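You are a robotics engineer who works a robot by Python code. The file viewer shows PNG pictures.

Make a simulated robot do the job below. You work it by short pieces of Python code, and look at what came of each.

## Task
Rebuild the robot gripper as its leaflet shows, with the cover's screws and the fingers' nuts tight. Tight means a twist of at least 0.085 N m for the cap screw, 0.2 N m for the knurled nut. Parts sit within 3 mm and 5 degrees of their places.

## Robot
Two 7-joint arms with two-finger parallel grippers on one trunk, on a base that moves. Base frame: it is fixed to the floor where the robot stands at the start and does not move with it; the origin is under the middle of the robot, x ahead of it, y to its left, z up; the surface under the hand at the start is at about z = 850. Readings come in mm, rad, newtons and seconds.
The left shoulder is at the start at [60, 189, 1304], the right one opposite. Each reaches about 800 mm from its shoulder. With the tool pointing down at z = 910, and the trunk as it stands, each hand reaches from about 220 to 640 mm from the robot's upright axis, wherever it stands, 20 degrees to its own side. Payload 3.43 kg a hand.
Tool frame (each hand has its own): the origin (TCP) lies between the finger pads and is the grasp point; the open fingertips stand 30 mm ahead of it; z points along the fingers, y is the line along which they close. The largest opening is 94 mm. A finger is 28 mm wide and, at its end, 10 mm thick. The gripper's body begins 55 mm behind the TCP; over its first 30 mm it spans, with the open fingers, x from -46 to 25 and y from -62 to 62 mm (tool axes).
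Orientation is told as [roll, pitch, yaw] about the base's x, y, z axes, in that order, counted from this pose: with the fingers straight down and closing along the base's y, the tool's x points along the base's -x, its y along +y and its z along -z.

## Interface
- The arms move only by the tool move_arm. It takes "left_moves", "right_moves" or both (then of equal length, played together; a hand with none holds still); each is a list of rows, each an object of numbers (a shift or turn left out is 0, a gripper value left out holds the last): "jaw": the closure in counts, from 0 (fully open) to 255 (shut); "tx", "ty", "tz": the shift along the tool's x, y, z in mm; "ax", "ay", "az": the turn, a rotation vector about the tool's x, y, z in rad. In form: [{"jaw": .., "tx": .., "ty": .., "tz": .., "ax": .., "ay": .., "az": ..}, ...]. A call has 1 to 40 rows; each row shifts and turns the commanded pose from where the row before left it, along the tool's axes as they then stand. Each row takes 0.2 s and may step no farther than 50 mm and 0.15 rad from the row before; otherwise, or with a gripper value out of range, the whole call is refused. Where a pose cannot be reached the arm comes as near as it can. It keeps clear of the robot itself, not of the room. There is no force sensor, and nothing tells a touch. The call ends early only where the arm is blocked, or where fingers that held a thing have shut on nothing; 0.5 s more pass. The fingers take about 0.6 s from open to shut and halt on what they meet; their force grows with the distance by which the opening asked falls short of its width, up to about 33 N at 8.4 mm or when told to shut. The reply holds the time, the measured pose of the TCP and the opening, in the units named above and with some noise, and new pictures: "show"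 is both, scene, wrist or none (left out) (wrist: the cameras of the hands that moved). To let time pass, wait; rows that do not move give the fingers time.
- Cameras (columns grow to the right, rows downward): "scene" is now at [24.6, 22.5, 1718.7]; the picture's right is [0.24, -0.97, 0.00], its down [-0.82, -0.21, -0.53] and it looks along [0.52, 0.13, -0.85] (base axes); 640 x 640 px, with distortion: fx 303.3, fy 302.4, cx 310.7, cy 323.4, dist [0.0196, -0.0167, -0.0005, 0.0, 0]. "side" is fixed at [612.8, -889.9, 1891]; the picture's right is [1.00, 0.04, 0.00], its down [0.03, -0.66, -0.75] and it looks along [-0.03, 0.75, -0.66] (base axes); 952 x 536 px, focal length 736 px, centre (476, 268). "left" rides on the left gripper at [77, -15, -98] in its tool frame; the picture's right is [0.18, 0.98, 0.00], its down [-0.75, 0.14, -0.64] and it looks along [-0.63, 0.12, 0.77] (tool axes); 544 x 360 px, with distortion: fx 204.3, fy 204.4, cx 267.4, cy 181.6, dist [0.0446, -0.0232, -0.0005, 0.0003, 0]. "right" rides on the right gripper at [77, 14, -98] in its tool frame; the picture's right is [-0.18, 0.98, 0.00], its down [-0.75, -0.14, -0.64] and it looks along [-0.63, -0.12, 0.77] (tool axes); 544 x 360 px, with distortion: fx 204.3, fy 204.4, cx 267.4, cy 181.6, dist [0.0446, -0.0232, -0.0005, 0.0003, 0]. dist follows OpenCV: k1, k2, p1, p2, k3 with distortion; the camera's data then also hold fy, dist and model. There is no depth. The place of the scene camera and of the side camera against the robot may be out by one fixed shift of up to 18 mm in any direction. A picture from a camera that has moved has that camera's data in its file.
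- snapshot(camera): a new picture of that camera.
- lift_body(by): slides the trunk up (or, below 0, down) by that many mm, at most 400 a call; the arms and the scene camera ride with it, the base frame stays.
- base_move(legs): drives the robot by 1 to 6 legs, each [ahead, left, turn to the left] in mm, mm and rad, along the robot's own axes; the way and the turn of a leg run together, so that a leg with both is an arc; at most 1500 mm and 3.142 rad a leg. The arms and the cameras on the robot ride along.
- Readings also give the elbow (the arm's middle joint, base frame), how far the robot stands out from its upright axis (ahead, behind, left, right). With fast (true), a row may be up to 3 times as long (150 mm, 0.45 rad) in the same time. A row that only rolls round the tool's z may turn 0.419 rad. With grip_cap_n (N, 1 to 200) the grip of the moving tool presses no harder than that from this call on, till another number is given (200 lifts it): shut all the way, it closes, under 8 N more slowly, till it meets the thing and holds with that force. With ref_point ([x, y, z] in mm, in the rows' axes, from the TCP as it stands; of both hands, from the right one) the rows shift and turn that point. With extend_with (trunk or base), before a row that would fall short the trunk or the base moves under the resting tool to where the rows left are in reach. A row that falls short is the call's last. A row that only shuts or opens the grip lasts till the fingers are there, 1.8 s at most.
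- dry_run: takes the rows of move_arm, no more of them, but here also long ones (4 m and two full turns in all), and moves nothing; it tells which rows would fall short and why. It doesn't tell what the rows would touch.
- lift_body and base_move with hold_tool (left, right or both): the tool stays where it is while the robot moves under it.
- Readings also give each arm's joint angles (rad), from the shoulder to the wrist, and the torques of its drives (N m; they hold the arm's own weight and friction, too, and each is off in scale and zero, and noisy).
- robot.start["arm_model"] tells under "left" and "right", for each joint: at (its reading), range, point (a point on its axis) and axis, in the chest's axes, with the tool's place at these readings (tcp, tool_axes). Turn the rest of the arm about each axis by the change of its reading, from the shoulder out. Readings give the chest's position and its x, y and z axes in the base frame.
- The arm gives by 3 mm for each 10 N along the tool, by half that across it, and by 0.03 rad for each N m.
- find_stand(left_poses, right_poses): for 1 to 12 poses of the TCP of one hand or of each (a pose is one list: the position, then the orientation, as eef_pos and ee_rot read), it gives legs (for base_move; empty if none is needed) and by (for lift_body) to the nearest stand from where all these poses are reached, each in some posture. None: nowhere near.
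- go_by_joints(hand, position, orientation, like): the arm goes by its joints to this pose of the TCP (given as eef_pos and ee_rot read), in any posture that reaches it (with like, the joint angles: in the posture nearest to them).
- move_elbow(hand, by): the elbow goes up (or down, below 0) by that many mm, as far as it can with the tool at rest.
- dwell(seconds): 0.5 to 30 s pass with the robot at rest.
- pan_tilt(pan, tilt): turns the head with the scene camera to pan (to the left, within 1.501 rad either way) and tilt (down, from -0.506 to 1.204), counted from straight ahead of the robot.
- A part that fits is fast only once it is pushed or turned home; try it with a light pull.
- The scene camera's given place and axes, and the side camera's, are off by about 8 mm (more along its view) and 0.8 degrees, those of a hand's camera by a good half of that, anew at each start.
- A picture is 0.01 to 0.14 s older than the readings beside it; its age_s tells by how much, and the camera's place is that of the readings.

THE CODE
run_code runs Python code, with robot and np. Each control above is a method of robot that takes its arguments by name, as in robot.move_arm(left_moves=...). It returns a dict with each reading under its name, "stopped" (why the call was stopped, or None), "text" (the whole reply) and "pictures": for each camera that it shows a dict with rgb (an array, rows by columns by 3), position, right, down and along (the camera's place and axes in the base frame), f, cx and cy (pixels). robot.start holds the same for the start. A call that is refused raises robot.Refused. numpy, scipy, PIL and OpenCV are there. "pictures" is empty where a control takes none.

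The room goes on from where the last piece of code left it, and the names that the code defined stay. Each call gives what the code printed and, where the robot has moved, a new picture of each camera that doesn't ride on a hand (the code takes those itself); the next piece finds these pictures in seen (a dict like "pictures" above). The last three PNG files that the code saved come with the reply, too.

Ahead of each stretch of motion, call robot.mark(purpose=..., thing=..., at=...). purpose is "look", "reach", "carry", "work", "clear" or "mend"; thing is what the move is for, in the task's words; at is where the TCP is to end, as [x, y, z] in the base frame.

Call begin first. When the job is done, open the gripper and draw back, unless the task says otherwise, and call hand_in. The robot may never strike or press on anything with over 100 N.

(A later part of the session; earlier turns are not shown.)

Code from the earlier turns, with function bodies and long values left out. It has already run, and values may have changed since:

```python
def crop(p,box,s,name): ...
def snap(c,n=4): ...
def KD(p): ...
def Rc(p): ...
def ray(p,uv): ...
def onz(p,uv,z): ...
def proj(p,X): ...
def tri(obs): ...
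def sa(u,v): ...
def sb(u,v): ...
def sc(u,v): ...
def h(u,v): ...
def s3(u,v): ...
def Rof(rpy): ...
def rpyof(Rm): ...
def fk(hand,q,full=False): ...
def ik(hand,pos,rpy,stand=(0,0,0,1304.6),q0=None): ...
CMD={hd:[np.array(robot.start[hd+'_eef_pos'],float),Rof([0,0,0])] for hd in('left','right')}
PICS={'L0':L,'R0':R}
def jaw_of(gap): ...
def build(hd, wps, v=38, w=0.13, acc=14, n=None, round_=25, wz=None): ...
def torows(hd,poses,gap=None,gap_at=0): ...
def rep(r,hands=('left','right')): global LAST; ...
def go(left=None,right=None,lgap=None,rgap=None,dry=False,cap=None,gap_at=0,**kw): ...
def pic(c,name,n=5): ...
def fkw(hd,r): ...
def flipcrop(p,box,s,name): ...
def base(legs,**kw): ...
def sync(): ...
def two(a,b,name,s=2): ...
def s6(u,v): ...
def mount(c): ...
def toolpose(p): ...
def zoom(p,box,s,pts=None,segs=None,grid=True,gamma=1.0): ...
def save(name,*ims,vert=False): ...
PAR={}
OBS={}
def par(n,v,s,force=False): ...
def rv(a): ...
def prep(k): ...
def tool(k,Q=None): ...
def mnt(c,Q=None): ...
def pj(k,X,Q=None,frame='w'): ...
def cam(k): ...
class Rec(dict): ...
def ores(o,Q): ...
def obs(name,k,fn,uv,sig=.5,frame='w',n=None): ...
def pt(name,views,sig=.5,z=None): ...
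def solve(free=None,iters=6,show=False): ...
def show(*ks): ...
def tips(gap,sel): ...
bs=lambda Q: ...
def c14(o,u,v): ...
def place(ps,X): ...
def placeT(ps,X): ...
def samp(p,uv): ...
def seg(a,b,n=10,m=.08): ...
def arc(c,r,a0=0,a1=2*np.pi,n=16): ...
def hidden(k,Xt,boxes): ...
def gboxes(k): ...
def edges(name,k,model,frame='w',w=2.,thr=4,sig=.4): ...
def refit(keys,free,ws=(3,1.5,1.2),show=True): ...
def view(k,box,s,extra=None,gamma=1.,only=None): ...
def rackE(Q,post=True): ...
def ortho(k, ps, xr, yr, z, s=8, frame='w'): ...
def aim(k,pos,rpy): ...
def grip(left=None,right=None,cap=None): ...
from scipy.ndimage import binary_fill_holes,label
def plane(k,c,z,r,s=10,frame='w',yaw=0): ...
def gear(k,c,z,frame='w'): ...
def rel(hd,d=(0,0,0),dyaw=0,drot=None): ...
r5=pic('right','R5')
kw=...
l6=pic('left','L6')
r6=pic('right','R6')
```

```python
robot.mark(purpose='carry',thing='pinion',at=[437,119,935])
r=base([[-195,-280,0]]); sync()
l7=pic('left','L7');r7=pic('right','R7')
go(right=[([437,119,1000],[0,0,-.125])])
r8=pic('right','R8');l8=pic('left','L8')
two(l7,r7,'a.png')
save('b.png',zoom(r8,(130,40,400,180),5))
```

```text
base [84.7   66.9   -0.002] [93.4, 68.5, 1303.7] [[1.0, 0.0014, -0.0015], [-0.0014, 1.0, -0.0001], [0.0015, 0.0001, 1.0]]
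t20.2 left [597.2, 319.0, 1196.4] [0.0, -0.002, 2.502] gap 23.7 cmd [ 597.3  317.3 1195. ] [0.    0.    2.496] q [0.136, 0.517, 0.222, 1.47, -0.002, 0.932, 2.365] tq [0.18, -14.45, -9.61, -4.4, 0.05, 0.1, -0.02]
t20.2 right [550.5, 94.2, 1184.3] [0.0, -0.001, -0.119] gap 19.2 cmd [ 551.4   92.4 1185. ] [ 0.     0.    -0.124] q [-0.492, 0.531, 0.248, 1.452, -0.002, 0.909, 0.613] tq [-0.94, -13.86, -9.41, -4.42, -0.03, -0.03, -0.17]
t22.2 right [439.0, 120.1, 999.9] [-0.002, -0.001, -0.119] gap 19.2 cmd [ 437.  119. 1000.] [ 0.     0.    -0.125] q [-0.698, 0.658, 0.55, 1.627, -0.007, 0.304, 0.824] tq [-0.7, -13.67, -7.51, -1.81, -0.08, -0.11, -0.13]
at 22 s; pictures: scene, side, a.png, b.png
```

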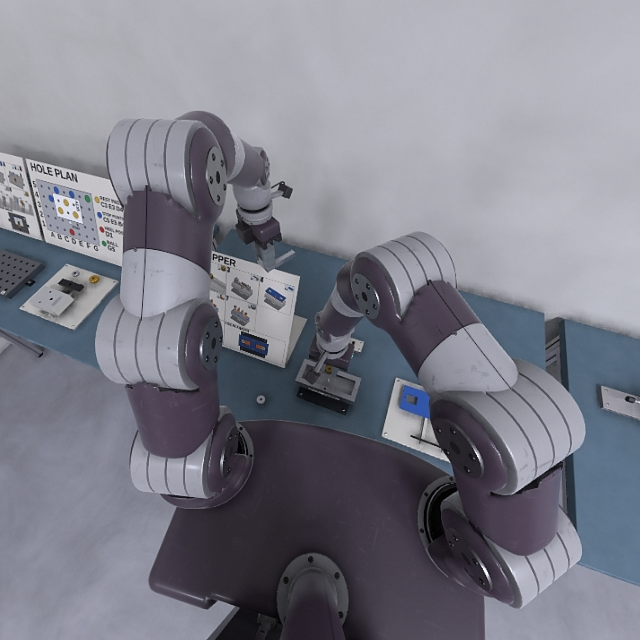

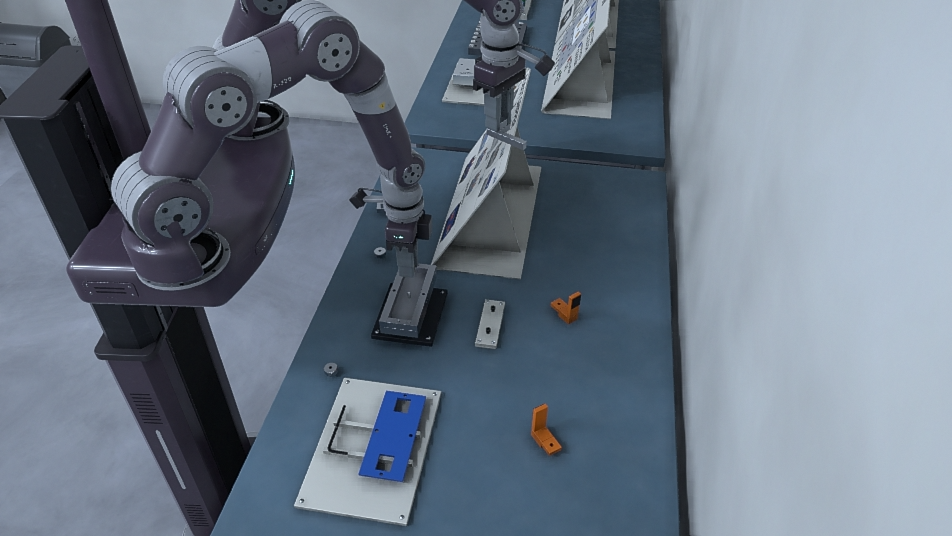

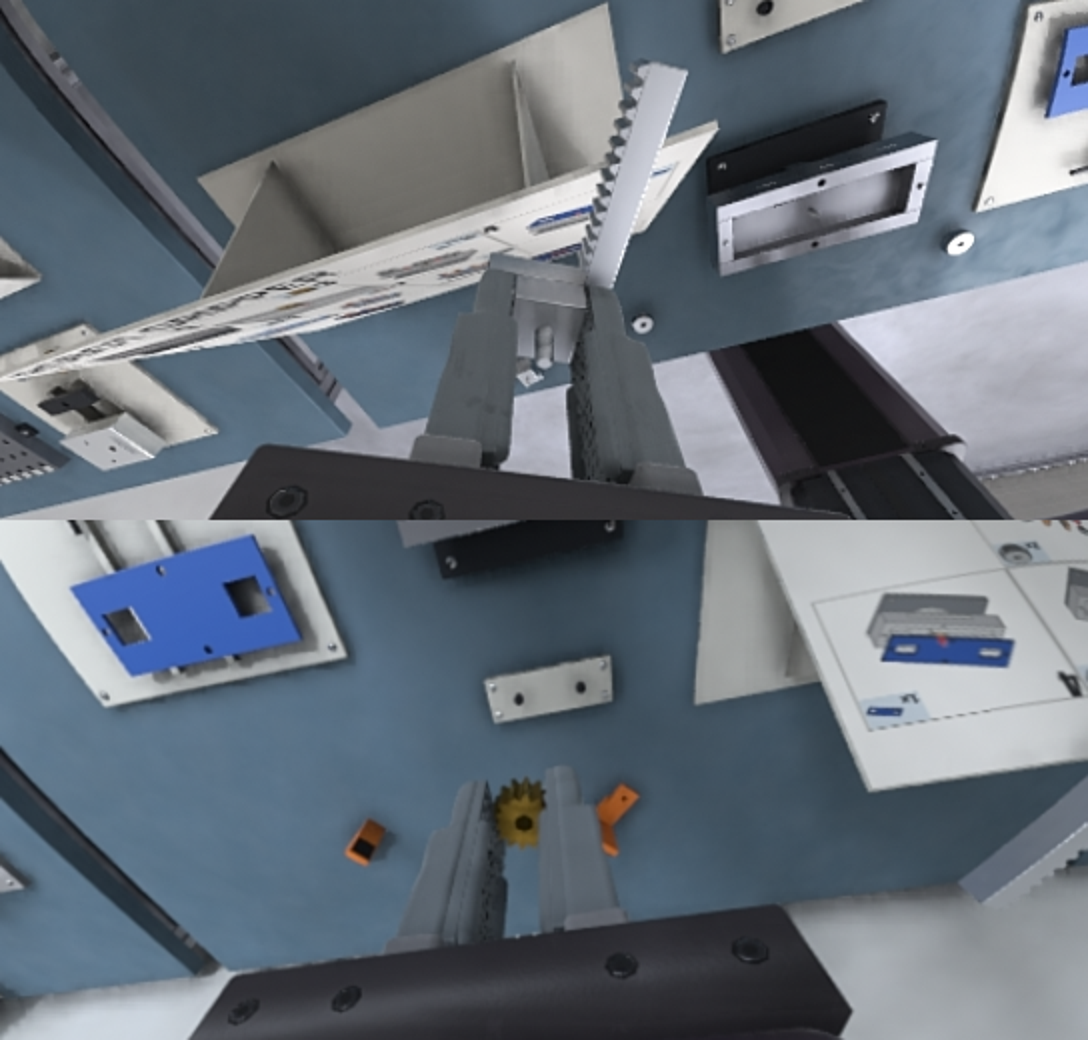

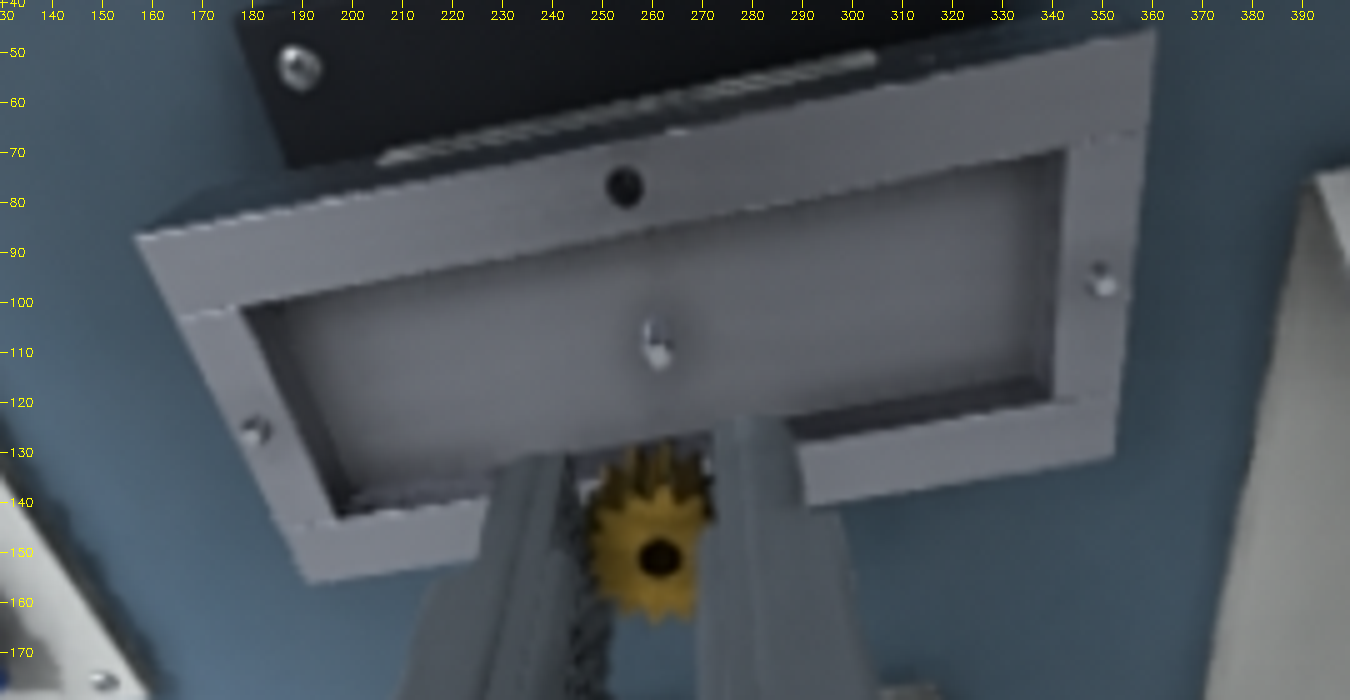

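```python
c8=cam('R8')
O=onz(c8,[(156,86.6),(361,45.2),(352.6,130.3),(191.5,156.5)],913); I_=onz(c8,[(177.3,100.8),(343,69.3),(340.2,119),(196.8,143.6)],913)
print(O,I_,O.mean(0),I_.mean(0),[np.linalg.norm(O[i]-O[i-1]) for i in range(4)],[np.linalg.norm(I_[i]-I_[i-1]) for i in range(4)])
d=O[1]-O[0]+O[2]-O[3]; ya=np.arctan2(d[1],d[0]); print(ya,onz(c8,[(254.5,77)],913))
def rect(a,b,z,c=(0,0),step=4):
    C=[[c[0]+sx*a,c[1]+sy*b,z] for sx,sy in[(-1,-1),(1,-1),(1,1),(-1,1)]]
    return np.concatenate([seg(C[i-1],C[i],max(3,int((2*b if i%2==0 else 2*a)/step)),min(.2,2/(2*b if i%2==0 else 2*a))) for i in range(4)])
par('hs',[np.linalg.norm(O[1]-O[0])/2,np.linalg.norm(O[1]-O[2])/2,np.linalg.norm(I_[1]-I_[0])/2,np.linalg.norm(I_[1]-I_[2])/2,29,3],[2,2,2,2,1,.4])
par('H',[*O.mean(0),ya],[5,5,5,.05])
def housE(Q):
    a,b,c,d,e,r=Q['hs']; return np.concatenate([rect(a,b,0),rect(c,d,0),arc([0,e,0],r,n=10),arc([0,-e,0],r,n=10)])
HW=lambda Q:place(Q['H'],housE(Q))
PICS['R8']['boxes']=[([-12,-12,20],[13,12,37])]
for k in('L0','R0','L7','R8'): edges('H',k,HW,sig=.5 if k=='R8' else .8)
refit(['H@'+k for k in('L0','R0','L7','R8')],None,ws=(2.5,1.5,1.))
show('m_left','m_right','hs','H','rk','d_R8','d_L7','d_L0','d_R0','pinion0')
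C=onz(cam('R7'),[h(71,586-520),h(252,535-520),h(302,640-520),h(130,676-520)],880);print(C,C.mean(0),[np.linalg.norm(C[i]-C[i-1]) for i in range(4)])
save('a.png',view('R8',(140,35,380,165),6),view('L7',(345,60,480,145),6),vert=True)
```

```text
[[389.041  39.008 913.   ]
 [411.161 208.034 913.   ]
 [481.865 199.226 913.   ]
 [460.772  30.046 913.   ]] [[404.704  49.56  913.   ]
 [423.738 193.854 913.   ]
 [466.192 188.498 913.   ]
 [448.367  43.75  913.   ]] [435.71  119.078 913.   ] [435.75  118.915 913.   ] [np.float64(72.2889697541124), np.float64(170.4681801846157), np.float64(71.24977322881594), np.float64(170.4899966730912)] [np.float64(44.04810943211506), np.float64(145.54393799667005), np.float64(42.79141510645455), np.float64(145.8411870118474)]
1.4437140487063427 [406.945 122.698 913.   ]
{'H@L0': (229, 0.1), 'H@R0': (137, 0.11), 'H@L7': (230, 0.1), 'H@R8': (180, 0.1)}
m_left [-0.1394 -1.9164  4.4905  0.0089  0.0037 -0.0014] sd [0.478 0.22  0.553 0.001 0.002 0.001]
m_right [-3.9662  3.4943 -4.0755 -0.001  -0.0027  0.0021] sd [0.468 0.265 0.596 0.001 0.002 0.002]
hs [85.095 35.973 72.545 21.972 29.047  2.917] sd [0.204 0.097 0.189 0.077 0.169 0.109]
H [436.084 118.912 912.799   1.442] sd [0.471 0.466 0.902 0.002]
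rk [11.948 21.581 73.834 12.587 11.796 26.856] sd [0.081 0.12  0.375 0.719 0.085 0.708]
d_R8 [ 0.2089 -0.032  -0.2809  0.     -0.      0.0002] sd [0.44  0.432 0.505 0.001 0.001 0.001]
d_L7 [-0.1016  0.026   0.117   0.      0.0002  0.    ] sd [0.623 0.563 0.61  0.001 0.001 0.001]
d_L0 [ 0.1427  0.1529  0.3487 -0.0002 -0.0001 -0.0003] sd [0.554 0.545 0.591 0.001 0.001 0.001]
d_R0 [-0.0437 -0.3911 -0.1868 -0.0006 -0.     -0.0004] sd [0.53  0.548 0.593 0.001 0.001 0.001]
pinion0 [809.787 393.488 861.462] sd [0.68  0.62  1.302]
[[ 397.326 -244.476  880.   ]
 [ 418.941  -82.072  880.   ]
 [ 488.083  -90.783  880.   ]
 [ 465.745 -256.433  880.   ]] [ 442.523 -168.441  880.   ] [np.float64(69.45619185868942), np.float64(163.83586267091613), np.float64(69.68874114889941), np.float64(167.14895353120656)]
at 22 s; pictures: a.png
```

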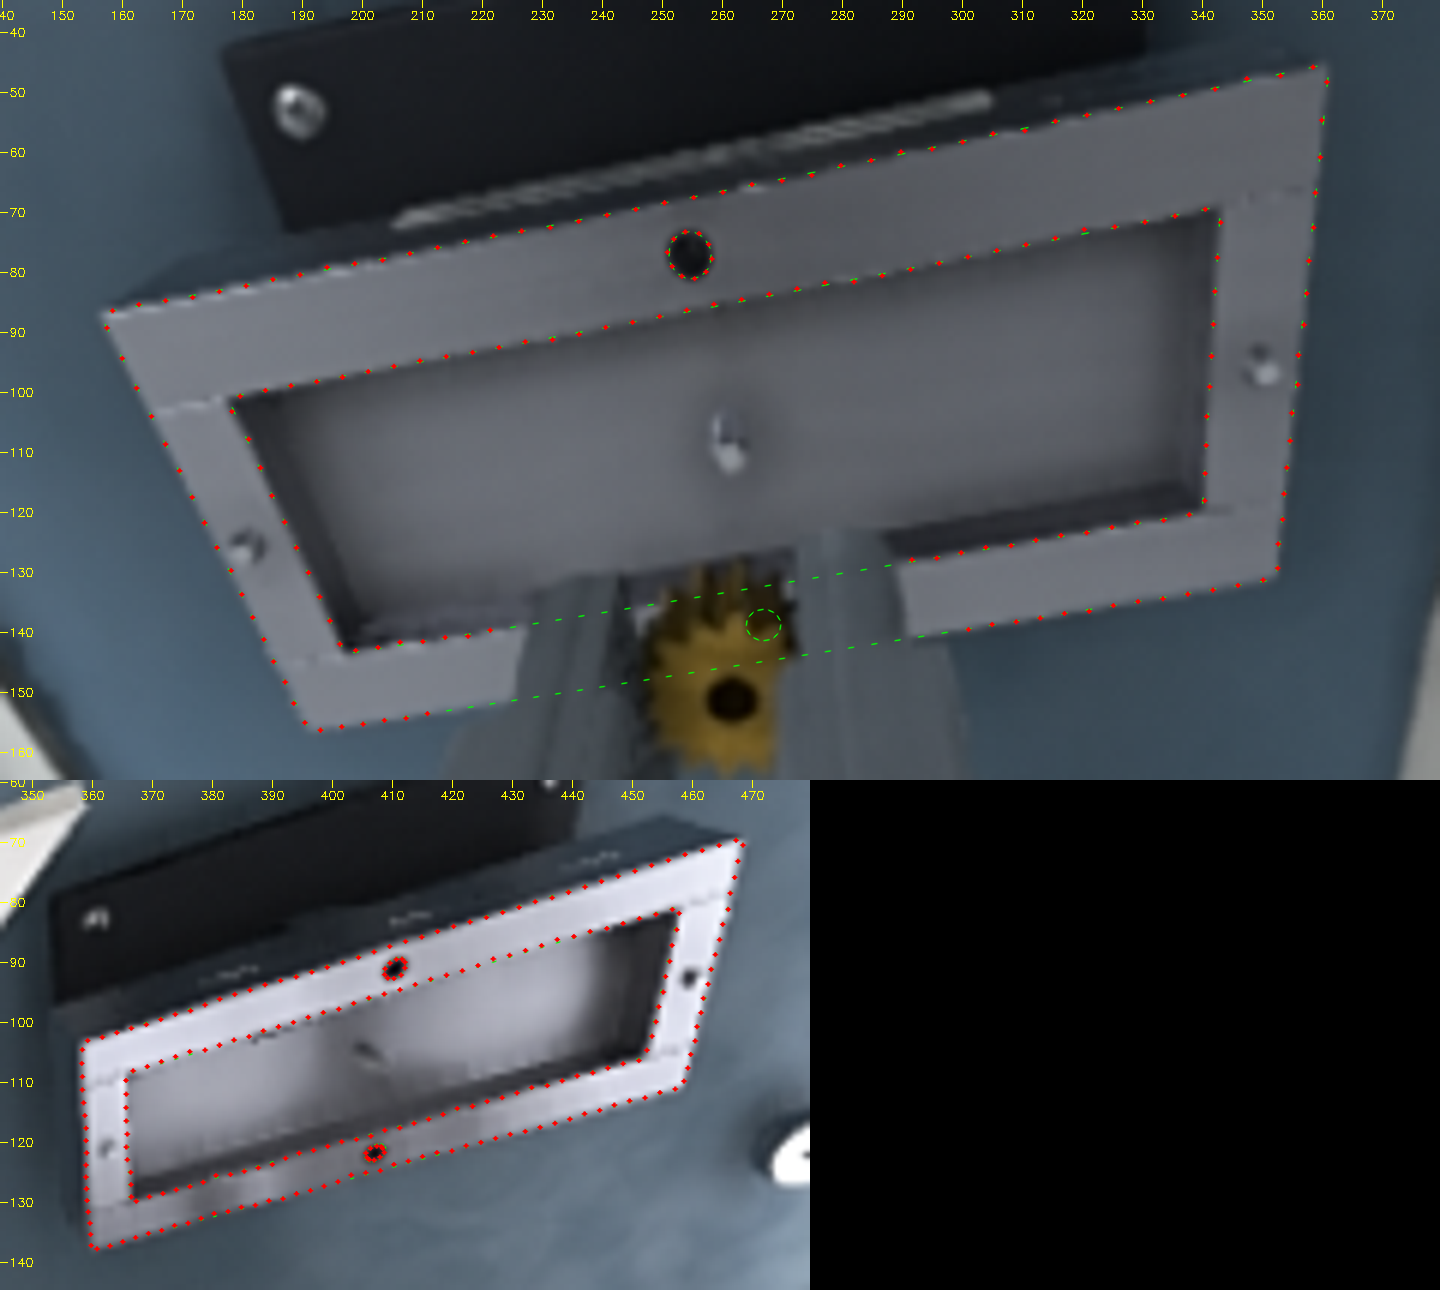

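```python
def onaxis(k,uv,xy,frame='w',ps=None,zr=(-30,60)):
    ps=PAR['H'] if ps is None else ps; z=np.arange(*zr,.05)
    e=np.linalg.norm(pj(k,(place if frame=='w' else placeT)(ps,np.c_[z*0+xy[0],z*0+xy[1],z]),frame=frame)-uv,axis=1); return round(z[e.argmin()],2),round(e.min(),2)
print('pin top',onaxis('R8',(261.5,111.1),(0,0)),onaxis('L7',(403.3,107.3),(0,0)),onaxis('L0',((526+.5)/7-.5,20+(556+.5)/7-.5),(0,0)))
print('pin base',onaxis('R8',(260.7,105.3),(0,0)),onaxis('L7',(399.7,104.2),(0,0)),'floor',onaxis('R8',(336,114.5),(72.5,-22)))
def ontz(k,uv,z):
    c=cam(k); t,Rt=tool(k); d=ray(c,uv)@Rt; o=(c['position']-t)@Rt
    return (o+d*((z-o[2])/d[:,2])[:,None]).squeeze()
# pinion: hole circle + tooth tips
par('gr',[3.15],[.3])
for k in('R3','R4'): edges('ph',k,lambda Q:arc(Q['pinion0'],Q['gr'][0]),sig=.3)
par('pinT',ontz('R8',[(261.5,151.2)],23.),[3,3,1])
for k in('R5','R6','R7','R8'): edges('phT',k,lambda Q:arc(Q['pinT'],Q['gr'][0]),frame='t',sig=.6)
refit(['ph@R3','ph@R4']+['phT@R%d'%i for i in(5,6,7,8)],None,ws=(2.5,1.,1.))
show('pinT','gr','pinion0','d_R3','d_R4')
print('pinion in R4 tool',(PAR['pinion0']-tool('R4')[0])@tool('R4')[1])
for z in (22,23,24,25):
    X=ontz('R5',[(261.5,151.2),(262.2,136.6),(260.7,165.3)],z); print(z,X[0],np.linalg.norm(X[1]-X[2]))
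print(np.linalg.norm(np.diff(onz(cam('R3'),[(264.9,113.3),(263,139.8)],PAR['pinion0'][2]),axis=0)),np.linalg.norm(np.diff(onz(cam('R4'),[(260.9,136.4),(259.2,165.1)],PAR['pinion0'][2]),axis=0)))
X=ontz('R5',[(262.2,136.6)],23)
print([(z,pj('R6',[X[0],X[1],z],frame='t')) for z in(33,34,35,36)])
save('a.png',zoom(r6,(235,115,290,175),12),zoom(r7,(235,115,290,175),12))
```

```text
pin top (np.float64(0.15), np.float64(0.25)) (np.float64(-12.3), np.float64(3.28)) (np.float64(-1.15), np.float64(0.51))
pin base (np.float64(-14.5), np.float64(0.88)) (np.float64(-26.9), np.float64(2.8)) floor (np.float64(-13.55), np.float64(0.27))
{'ph@R3': (16, 0.08), 'ph@R4': (16, 0.01), 'phT@R5': (16, 0.09), 'phT@R6': (16, 0.1), 'phT@R7': (16, 0.05), 'phT@R8': (16, 0.05)}
pinT [-1.809 -0.316 22.966] sd [0.603 0.202 0.938]
gr [3.038] sd [0.041]
pinion0 [810.126 393.171 862.042] sd [0.631 0.473 1.157]
d_R3 [-0.091   0.7899 -0.1292  0.0002  0.      0.    ] sd [0.488 0.43  0.654 0.001 0.001 0.001]
d_R4 [-0.5078  0.2764 -0.3095  0.      0.     -0.    ] sd [0.528 0.429 0.635 0.001 0.001 0.001]
pinion in R4 tool [-2.182 -1.621 23.9  ]
22 [-1.175 -0.174 22.   ] 23.503287223287007
23 [-1.774 -0.32  23.   ] 23.69266318583532
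24 [-2.373 -0.467 24.   ] 23.882039148383626
25 [-2.972 -0.613 25.   ] 24.071415110931927
23.7429435728848 23.818117555231495
[(33, array([[262.448, 129.871]])), (34, array([[262.472, 129.236]])), (35, array([[262.495, 128.608]])), (36, array([[262.518, 127.986]]))]
at 22 s; pictures: a.png
```

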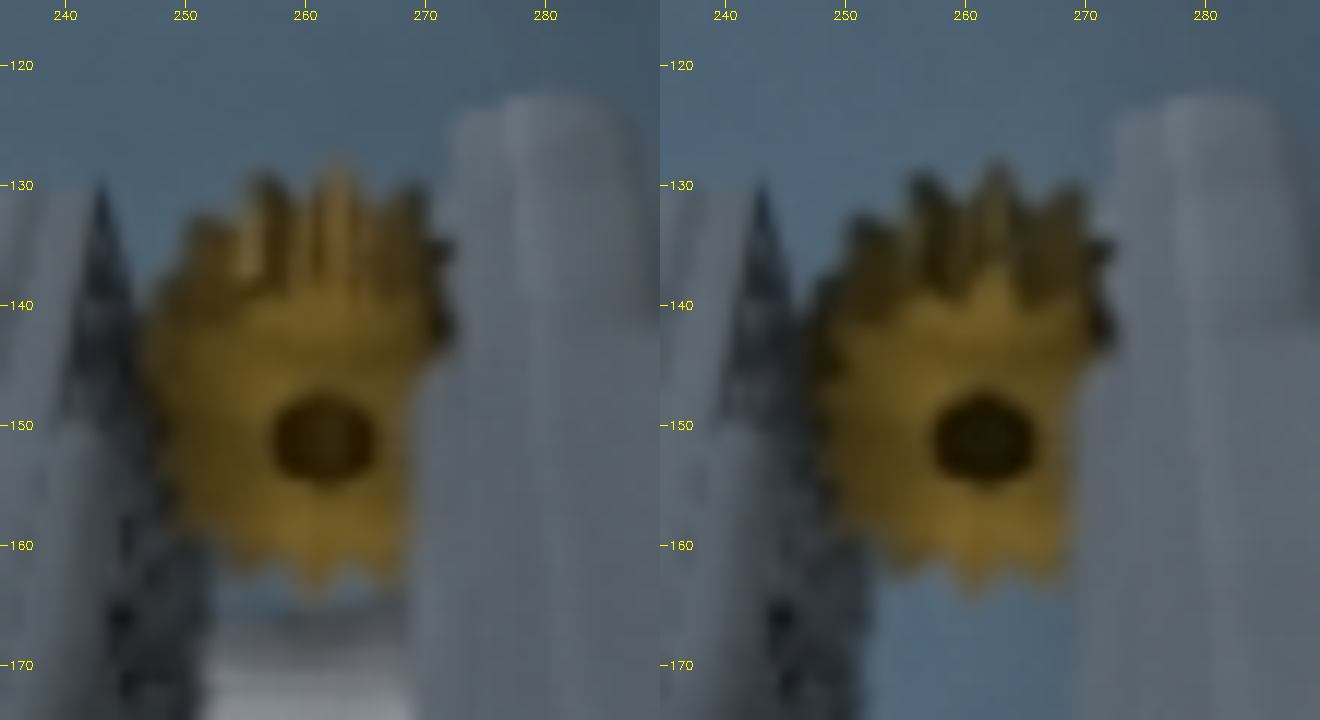

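```python
def gphase(k,c,frame,sectors,r=(9.8,10.3,10.8)):
    out=[]
    for a0 in sectors:
        t=a0+np.linspace(-1,1,120,endpoint=False)*np.pi/14*2
        g=np.mean([samp(PICS[k],pj(k,np.array(c)+rr*np.c_[np.cos(t),np.sin(t),0*t],frame=frame))[:,0] for rr in r],0)
        out.append(np.angle(((g-g.mean())*np.exp(14j*(t-sectors[0]))).sum())/14)
    return np.array(out)
print('tooth dir in tool',gphase('R5',PAR['pinT'],'t',[0,np.pi]),gphase('R8',PAR['pinT'],'t',[0,np.pi]))
def rphase(k,ps,frame='w'):
    x=np.arange(24,73,.05); X=(place if frame=='w' else placeT)(ps,np.c_[x,x*0-10.3,x*0+PAR['rk'][3]])
    g=samp(PICS[k],pj(k,X,frame=frame)).mean(1); g-=g.mean(); g*=np.hanning(len(g))
    ps_=np.arange(4.3,4.7,.002); F=np.array([(g*np.exp(2j*np.pi*(x-58)/p)).sum() for p in ps_]); i=np.abs(F).argmax()
    return ps_[i],58+np.angle(F[i])/2/np.pi*ps_[i]
print('rack pitch, tooth',rphase('L3',PAR['rack2w']),rphase('L4',PAR['rack2w']))
th=gphase('R5',PAR['pinT'],'t',[0,np.pi]).mean()
# tool x points to housing +y at yaw = H-pi/2; a tool angle th is -th in the world
yawP=PAR['H'][3]-np.pi/2+th+0.03; print(yawP)
pT=np.array([-1.9,-.33,35.2])
tgt=np.r_[PAR['H'][:2],916.5]-Rof([0,0,yawP])@pT
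assert abs(yawP)<.4
go(right=[aim('R8',tgt,[0,0,yawP])],acc=8)
r9=pic('right','R9'); r9['boxes']=PICS['R8']['boxes']
edges('H','R9',HW,sig=.5); edges('phT','R9',lambda Q:arc(Q['pinT'],Q['gr'][0]),frame='t',sig=.6)
refit(['H@R9','phT@R9'],None,ws=(2.5,1.2,1.))
show('m_right','hs','H','pinT','d_R9')
def inH(X): return (np.array(X)-PAR['H'][:3])@rv([0,0,PAR['H'][3]])
def tw(k,x): t,Rt=tool(k); return t+np.array(x)@Rt.T
print(tool('R9')[0],rpyof(tool('R9')[1]),'pinion bottom - pin',tw('R9',pT)-PAR['H'][:3])
save('a.png',view('R9',(110,40,410,210),5))
```

```text
tooth dir in tool [-0.176 -0.187] [-0.196 -0.177]
rack pitch, tooth (np.float64(4.487999999999979), np.float64(58.041410670245526)) (np.float64(4.501999999999978), np.float64(58.031410188889296))
-0.2800930050528396
t23.7 right [434.7, 116.7, 952.9] [0.002, -0.005, -0.284] gap 19.2 cmd [432.9 118.9 951.5] [ 0.001  0.001 -0.288] q [-0.7, 0.784, 0.585, 1.553, -0.012, 0.215, 0.995] tq [-1.34, -13.75, -7.39, -1.45, -0.14, -0.12, -0.13]
{'H@R9': (173, 0.1), 'phT@R9': (16, 0.0)}
m_right [-3.7999  3.5795 -4.1276 -0.0005 -0.0034  0.0022] sd [0.426 0.251 0.58  0.001 0.002 0.002]
hs [85.053 35.99  72.501 22.047 28.944  3.154] sd [0.191 0.087 0.171 0.066 0.166 0.109]
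H [436.09  118.896 913.181   1.442] sd [0.425 0.403 0.806 0.002]
pinT [-1.811 -0.319 22.964] sd [0.598 0.198 0.933]
d_R9 [ 0.0872 -0.0252 -0.4186 -0.0005  0.0003  0.0001] sd [0.381 0.376 0.43  0.001 0.001 0.001]
[434.891 116.997 952.251] [ 0.001 -0.004 -0.282] pinion bottom - pin [ 0.681 -2.75   3.878]
at 24 s; pictures: scene, side, a.png
```

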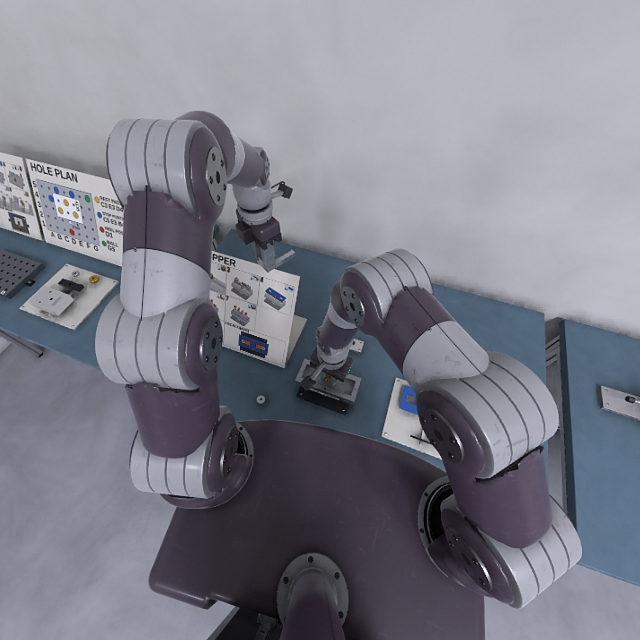

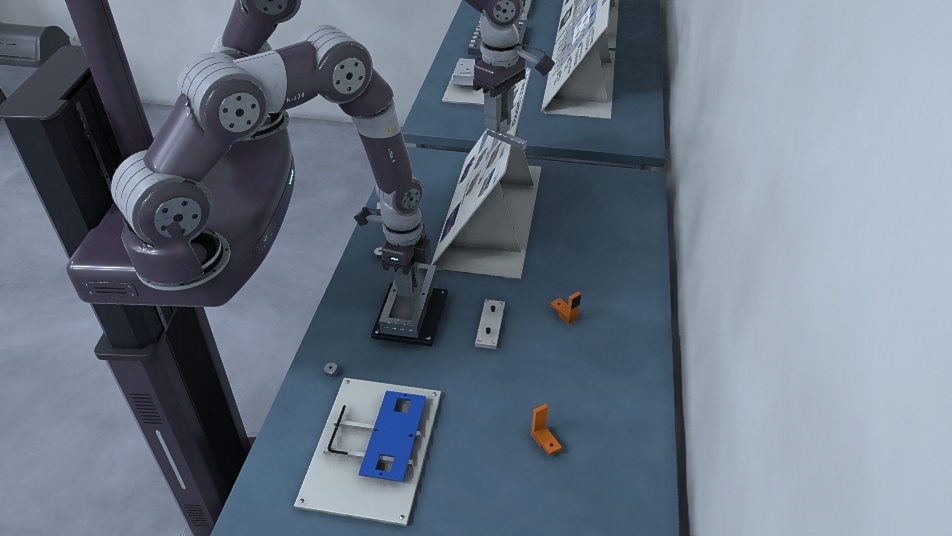

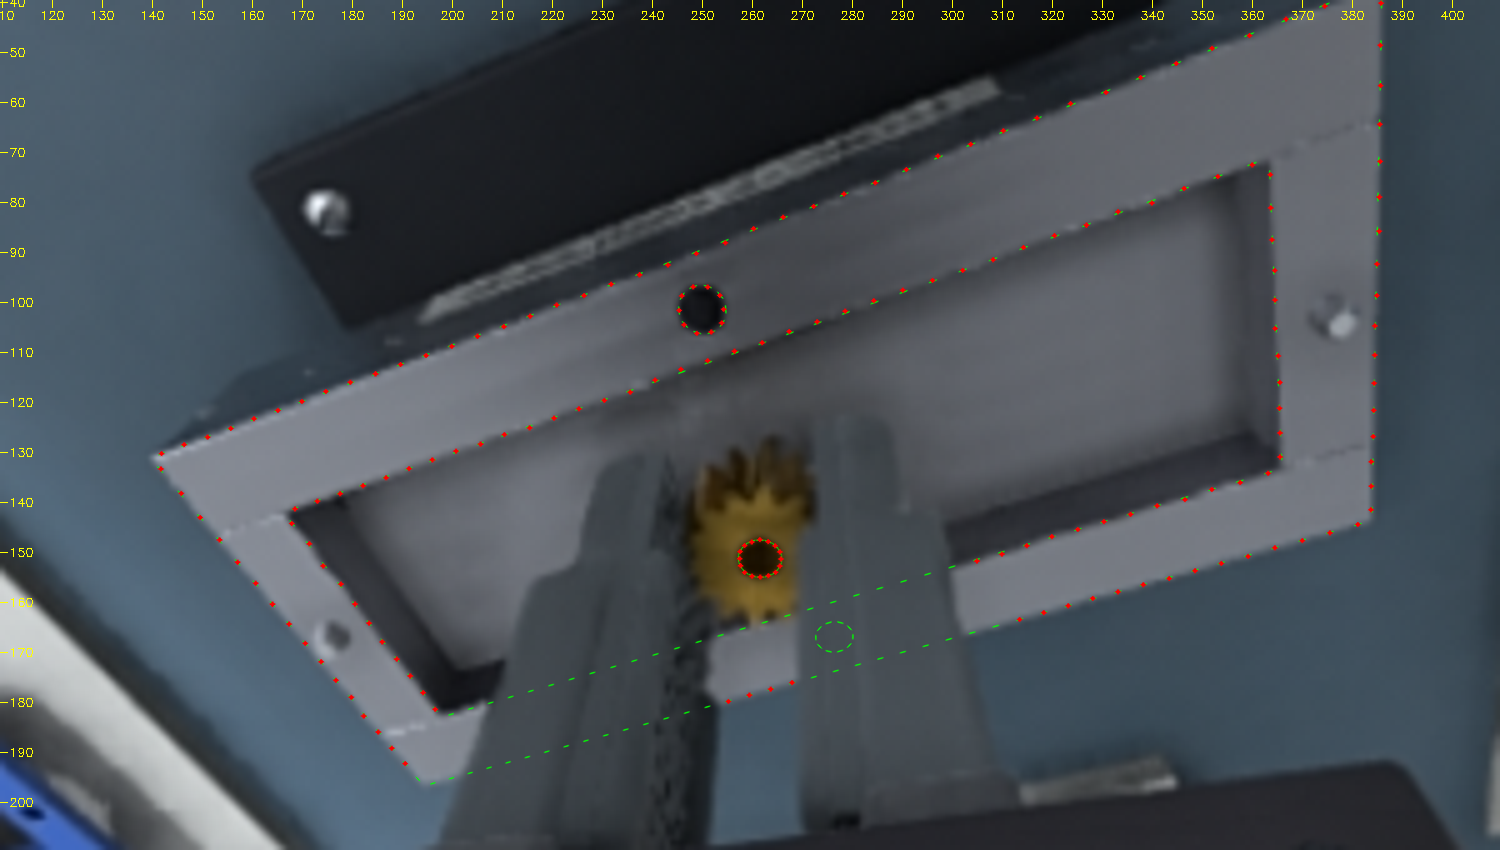

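```python
CNT={'left':10,'right':10}
def look(hd,models=(),boxes=None,n=4,ws=(3,1.2,1.),free=()):
    k=('L' if hd=='left' else 'R')+str(CNT[hd]); CNT[hd]+=1
    p=pic(hd,k,n); p['boxes']=boxes or []; prep(k)
    for name,m,fr in models: edges(name,k,m,frame=fr,sig=.5)
    if models: refit([m[0]+'@'+k for m in models],['d_'+k]+list(free),ws=ws)
    print(k,'tool',tool(k)[0],rpyof(tool(k)[1]).round(4),'tool-cmd',tool(k)[0]-p['cmd'][0],'d',PAR['d_'+k][:3])
    return k
go(right=[rel('right',[-.6,2.6,-1.5])])
k=look('right',[('H',HW,'w')],r9['boxes'])
print('pinion bottom - pin',tw(k,pT)-PAR['H'][:3])
```

```text
t24.3 right [434.1, 120.2, 949.7] [0.0, -0.005, -0.284] gap 19.2 cmd [432.3 121.5 950. ] [ 0.001  0.001 -0.288] q [-0.705, 0.792, 0.581, 1.545, -0.012, 0.218, 1.002] tq [-0.7, -14.41, -7.0, -1.41, -0.04, -0.12, -0.18]
{'H@R10': (174, 0.11)}
R10 tool [434.835 120.082 950.709] [-0.    -0.005 -0.282] tool-cmd [ 2.54  -1.459  0.66 ] d [ 0.38  -0.086  0.383]
pinion bottom - pin [0.637 0.282 2.338]
at 24 s; pictures: scene, side
```

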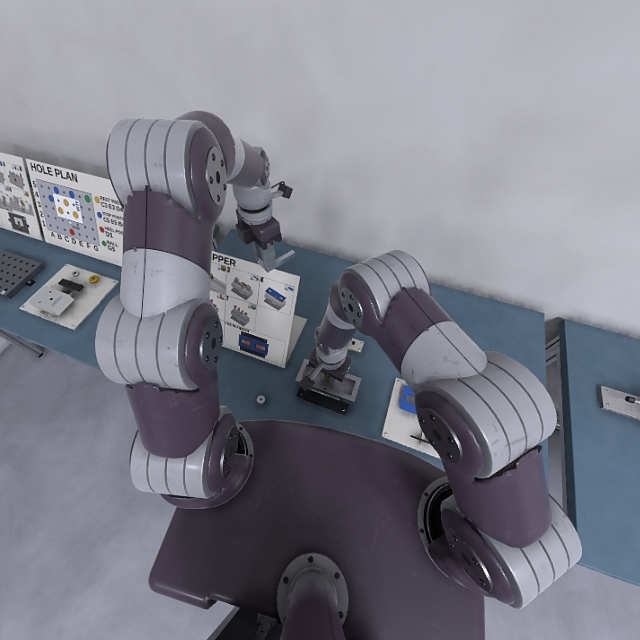

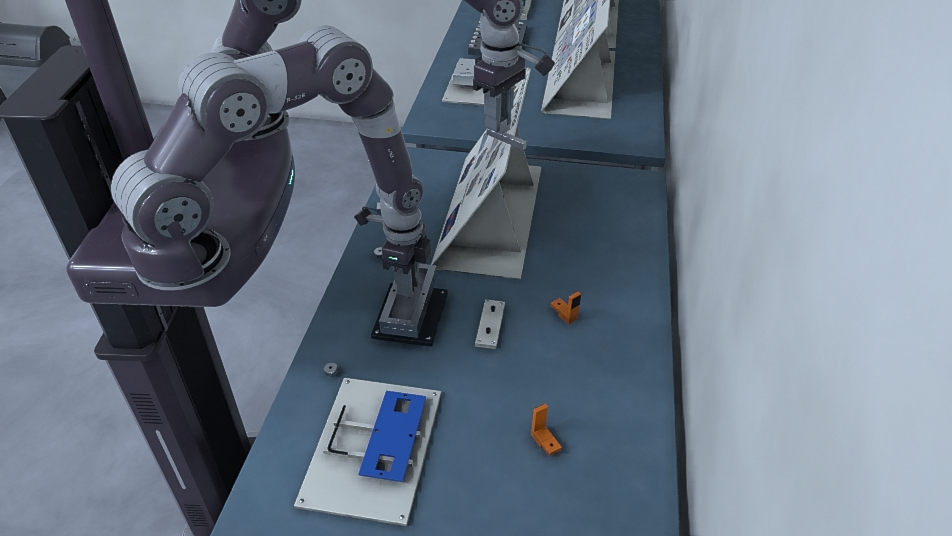

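```python
go(right=[rel('right',[-.65,-.25,-1.5]),rel('right',[-.65,-.25,-6.5])],v=3,acc=2,round_=.3)
k=look('right',[('H',HW,'w')],r9['boxes'])
print('pinion bottom - pin',tw(k,pT)-PAR['H'][:3])
save('a.png',zoom(PICS[k],(220,100,310,190),8,pts=pj(k,PAR['pinT'],frame='t')))
```

```text
t25.3 right [432.8, 120.1, 948.4] [-0.001, -0.005, -0.283] gap 19.2 cmd [431.6 121.3 943.5] [ 0.001  0.001 -0.288] q [-0.71, 0.801, 0.585, 1.538, -0.021, 0.215, 1.016] tq [-1.34, -11.8, -6.22, -1.69, -0.07, -0.54, -0.18]
{'H@R11': (173, 0.1)}
R11 tool [432.647 120.267 947.536] [-0.001 -0.004 -0.282] tool-cmd [ 1.002 -1.024  3.986] d [ 0.293 -0.132 -0.879]
pinion bottom - pin [-1.568  0.453 -0.836]
at 25 s; pictures: scene, side, a.png
```

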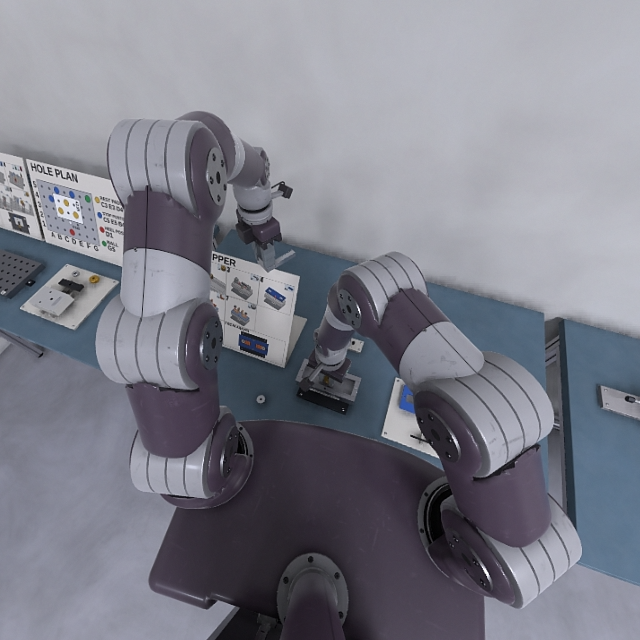

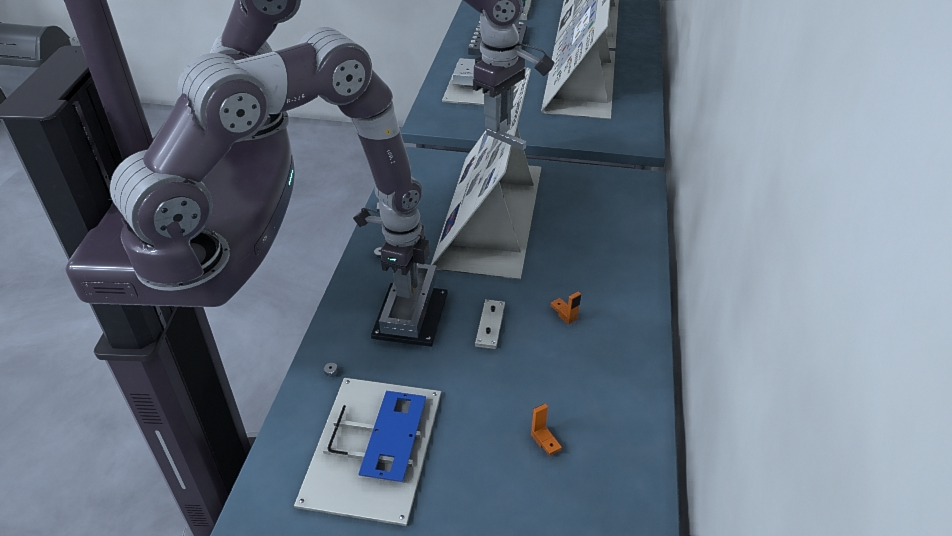

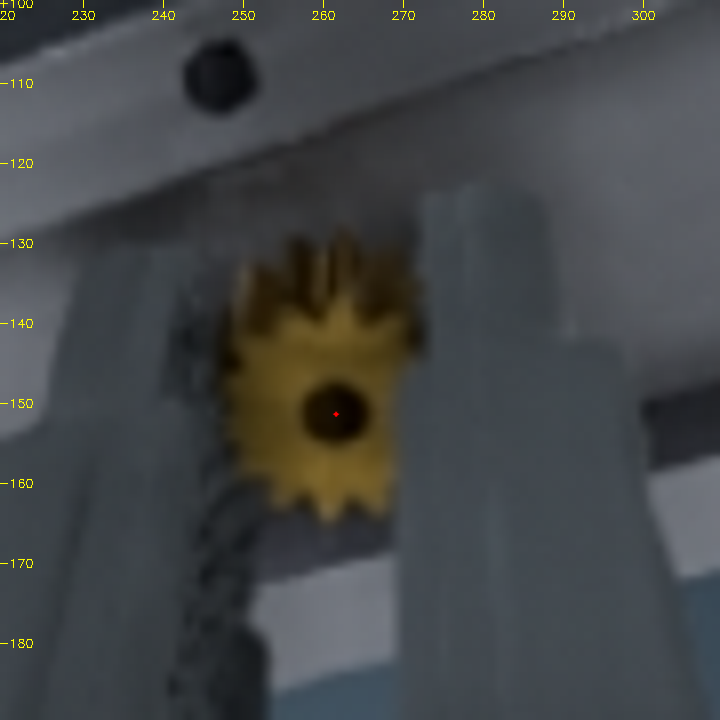

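```python
go(right=[rel('right',[.3,-.1,1.8]),rel('right',[1.9,-.5,1.8])],v=1,acc=1,round_=.3)
k=look('right',[('H',HW,'w')],r9['boxes'])
print('pinion bottom - pin',tw(k,pT)-PAR['H'][:3])
```

```text
t26.3 right [433.7, 121.6, 947.6] [0.0, -0.003, -0.281] gap 19.2 cmd [433.5 120.8 945.3] [ 0.001  0.001 -0.288] q [-0.707, 0.803, 0.583, 1.536, -0.01, 0.216, 1.0] tq [-0.39, -12.07, -6.78, -2.49, -0.22, -0.4, -0.12]
{'H@R12': (174, 0.1)}
R12 tool [433.558 120.353 947.498] [ 0.    -0.003 -0.281] tool-cmd [ 0.013 -0.438  2.149] d [-0.196 -0.566  0.295]
pinion bottom - pin [-0.695  0.598 -0.877]
at 26 s; pictures: scene, side
```

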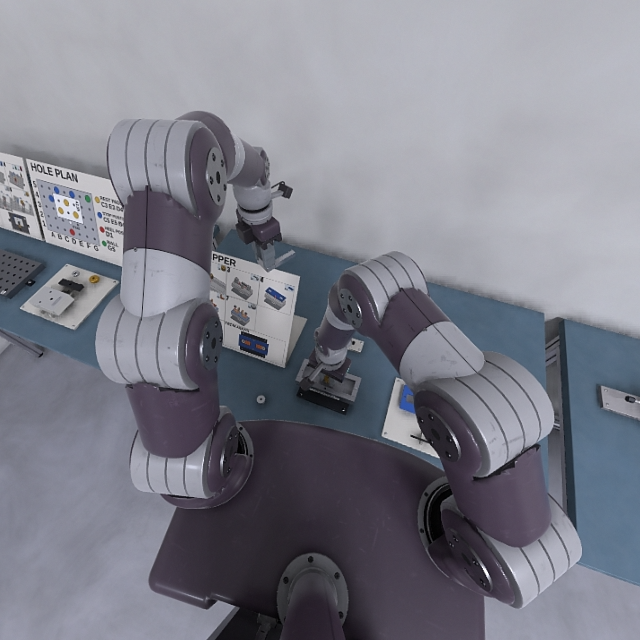

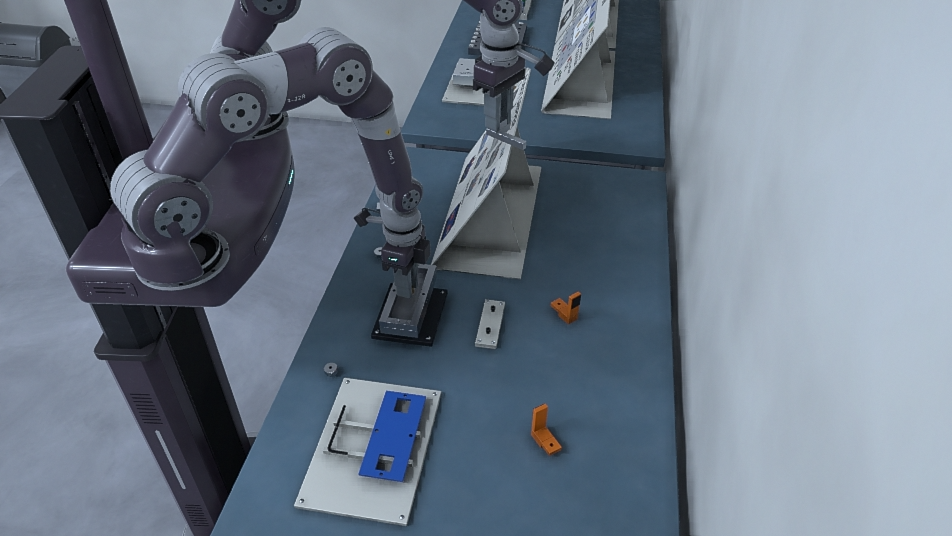

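```python
go(right=[rel('right',[.6,-1.1,0])],v=.6,acc=1)
k=look('right',[('H',HW,'w')],r9['boxes'])
print('pinion bottom - pin',tw(k,pT)-PAR['H'][:3])
```

```text
t27.2 right [434.4, 118.9, 945.8] [0.003, -0.003, -0.282] gap 19.2 cmd [434.1 119.7 945.3] [ 0.001  0.001 -0.288] q [-0.702, 0.803, 0.585, 1.538, -0.007, 0.211, 0.991] tq [-0.8, -14.34, -6.8, -1.34, -0.24, -0.14, -0.09]
{'H@R13': (173, 0.1)}
R13 tool [435.16  118.762 946.281] [ 0.003 -0.003 -0.281] tool-cmd [ 1.015 -0.929  0.932] d [ 0.703 -0.715  0.415]
pinion bottom - pin [ 0.92  -0.912 -2.095]
at 27 s; pictures: scene, side
```

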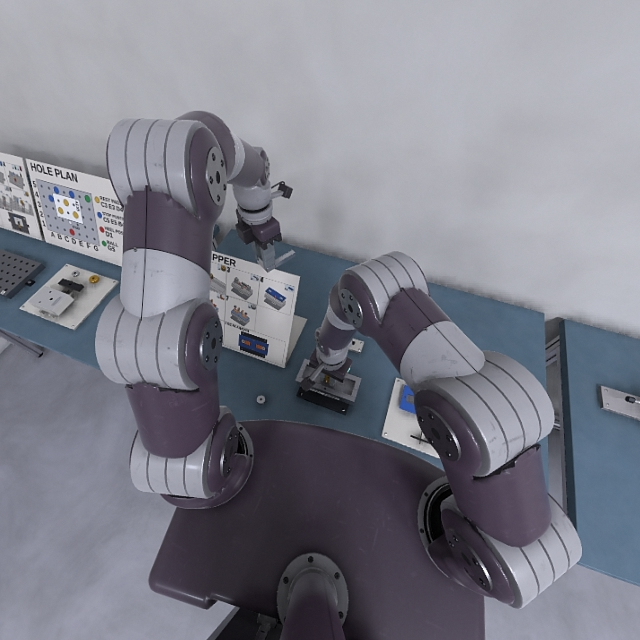

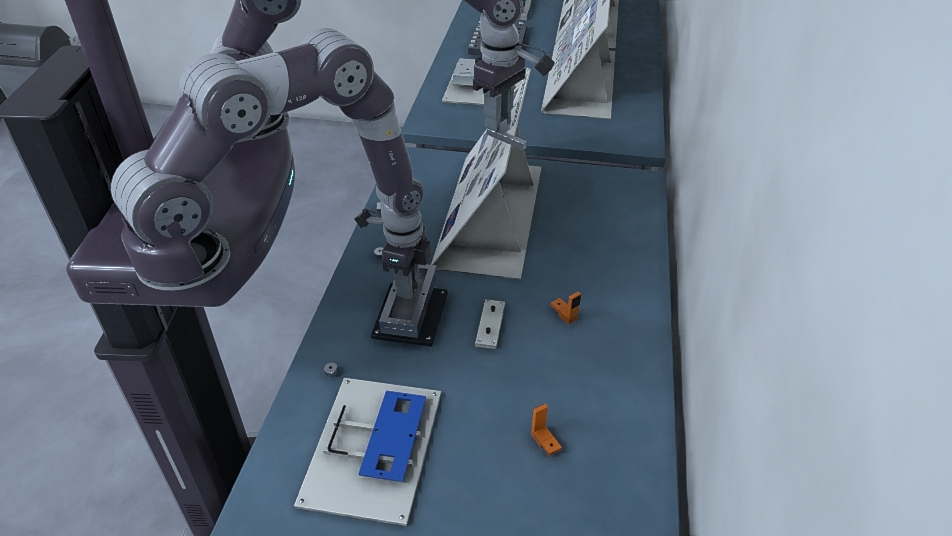

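```python
go(right=[rel('right',[-.1,.3,-12])],v=4,acc=2)
k=look('right',[('H',HW,'w')],r9['boxes'])
print('pinion bottom - pin',tw(k,pT)-PAR['H'][:3])
save('a.png',zoom(PICS[k],(220,100,310,190),8,pts=pj(k,PAR['pinT'],frame='t')))
```

```text
t28.4 right [434.4, 119.4, 935.7] [0.003, -0.003, -0.283] gap 19.2 cmd [434.  120.  933.3] [ 0.001  0.001 -0.288] q [-0.702, 0.838, 0.588, 1.511, -0.005, 0.201, 0.991] tq [-0.81, -14.6, -7.41, -1.46, -0.09, -0.21, -0.18]
{'H@R14': (173, 0.1)}
R14 tool [435.165 119.044 935.216] [ 0.001 -0.003 -0.282] tool-cmd [ 1.12  -0.947  1.867] d [ 1.189  0.52  -0.733]
pinion bottom - pin [  0.91   -0.682 -13.16 ]
at 28 s; pictures: scene, side, a.png
```

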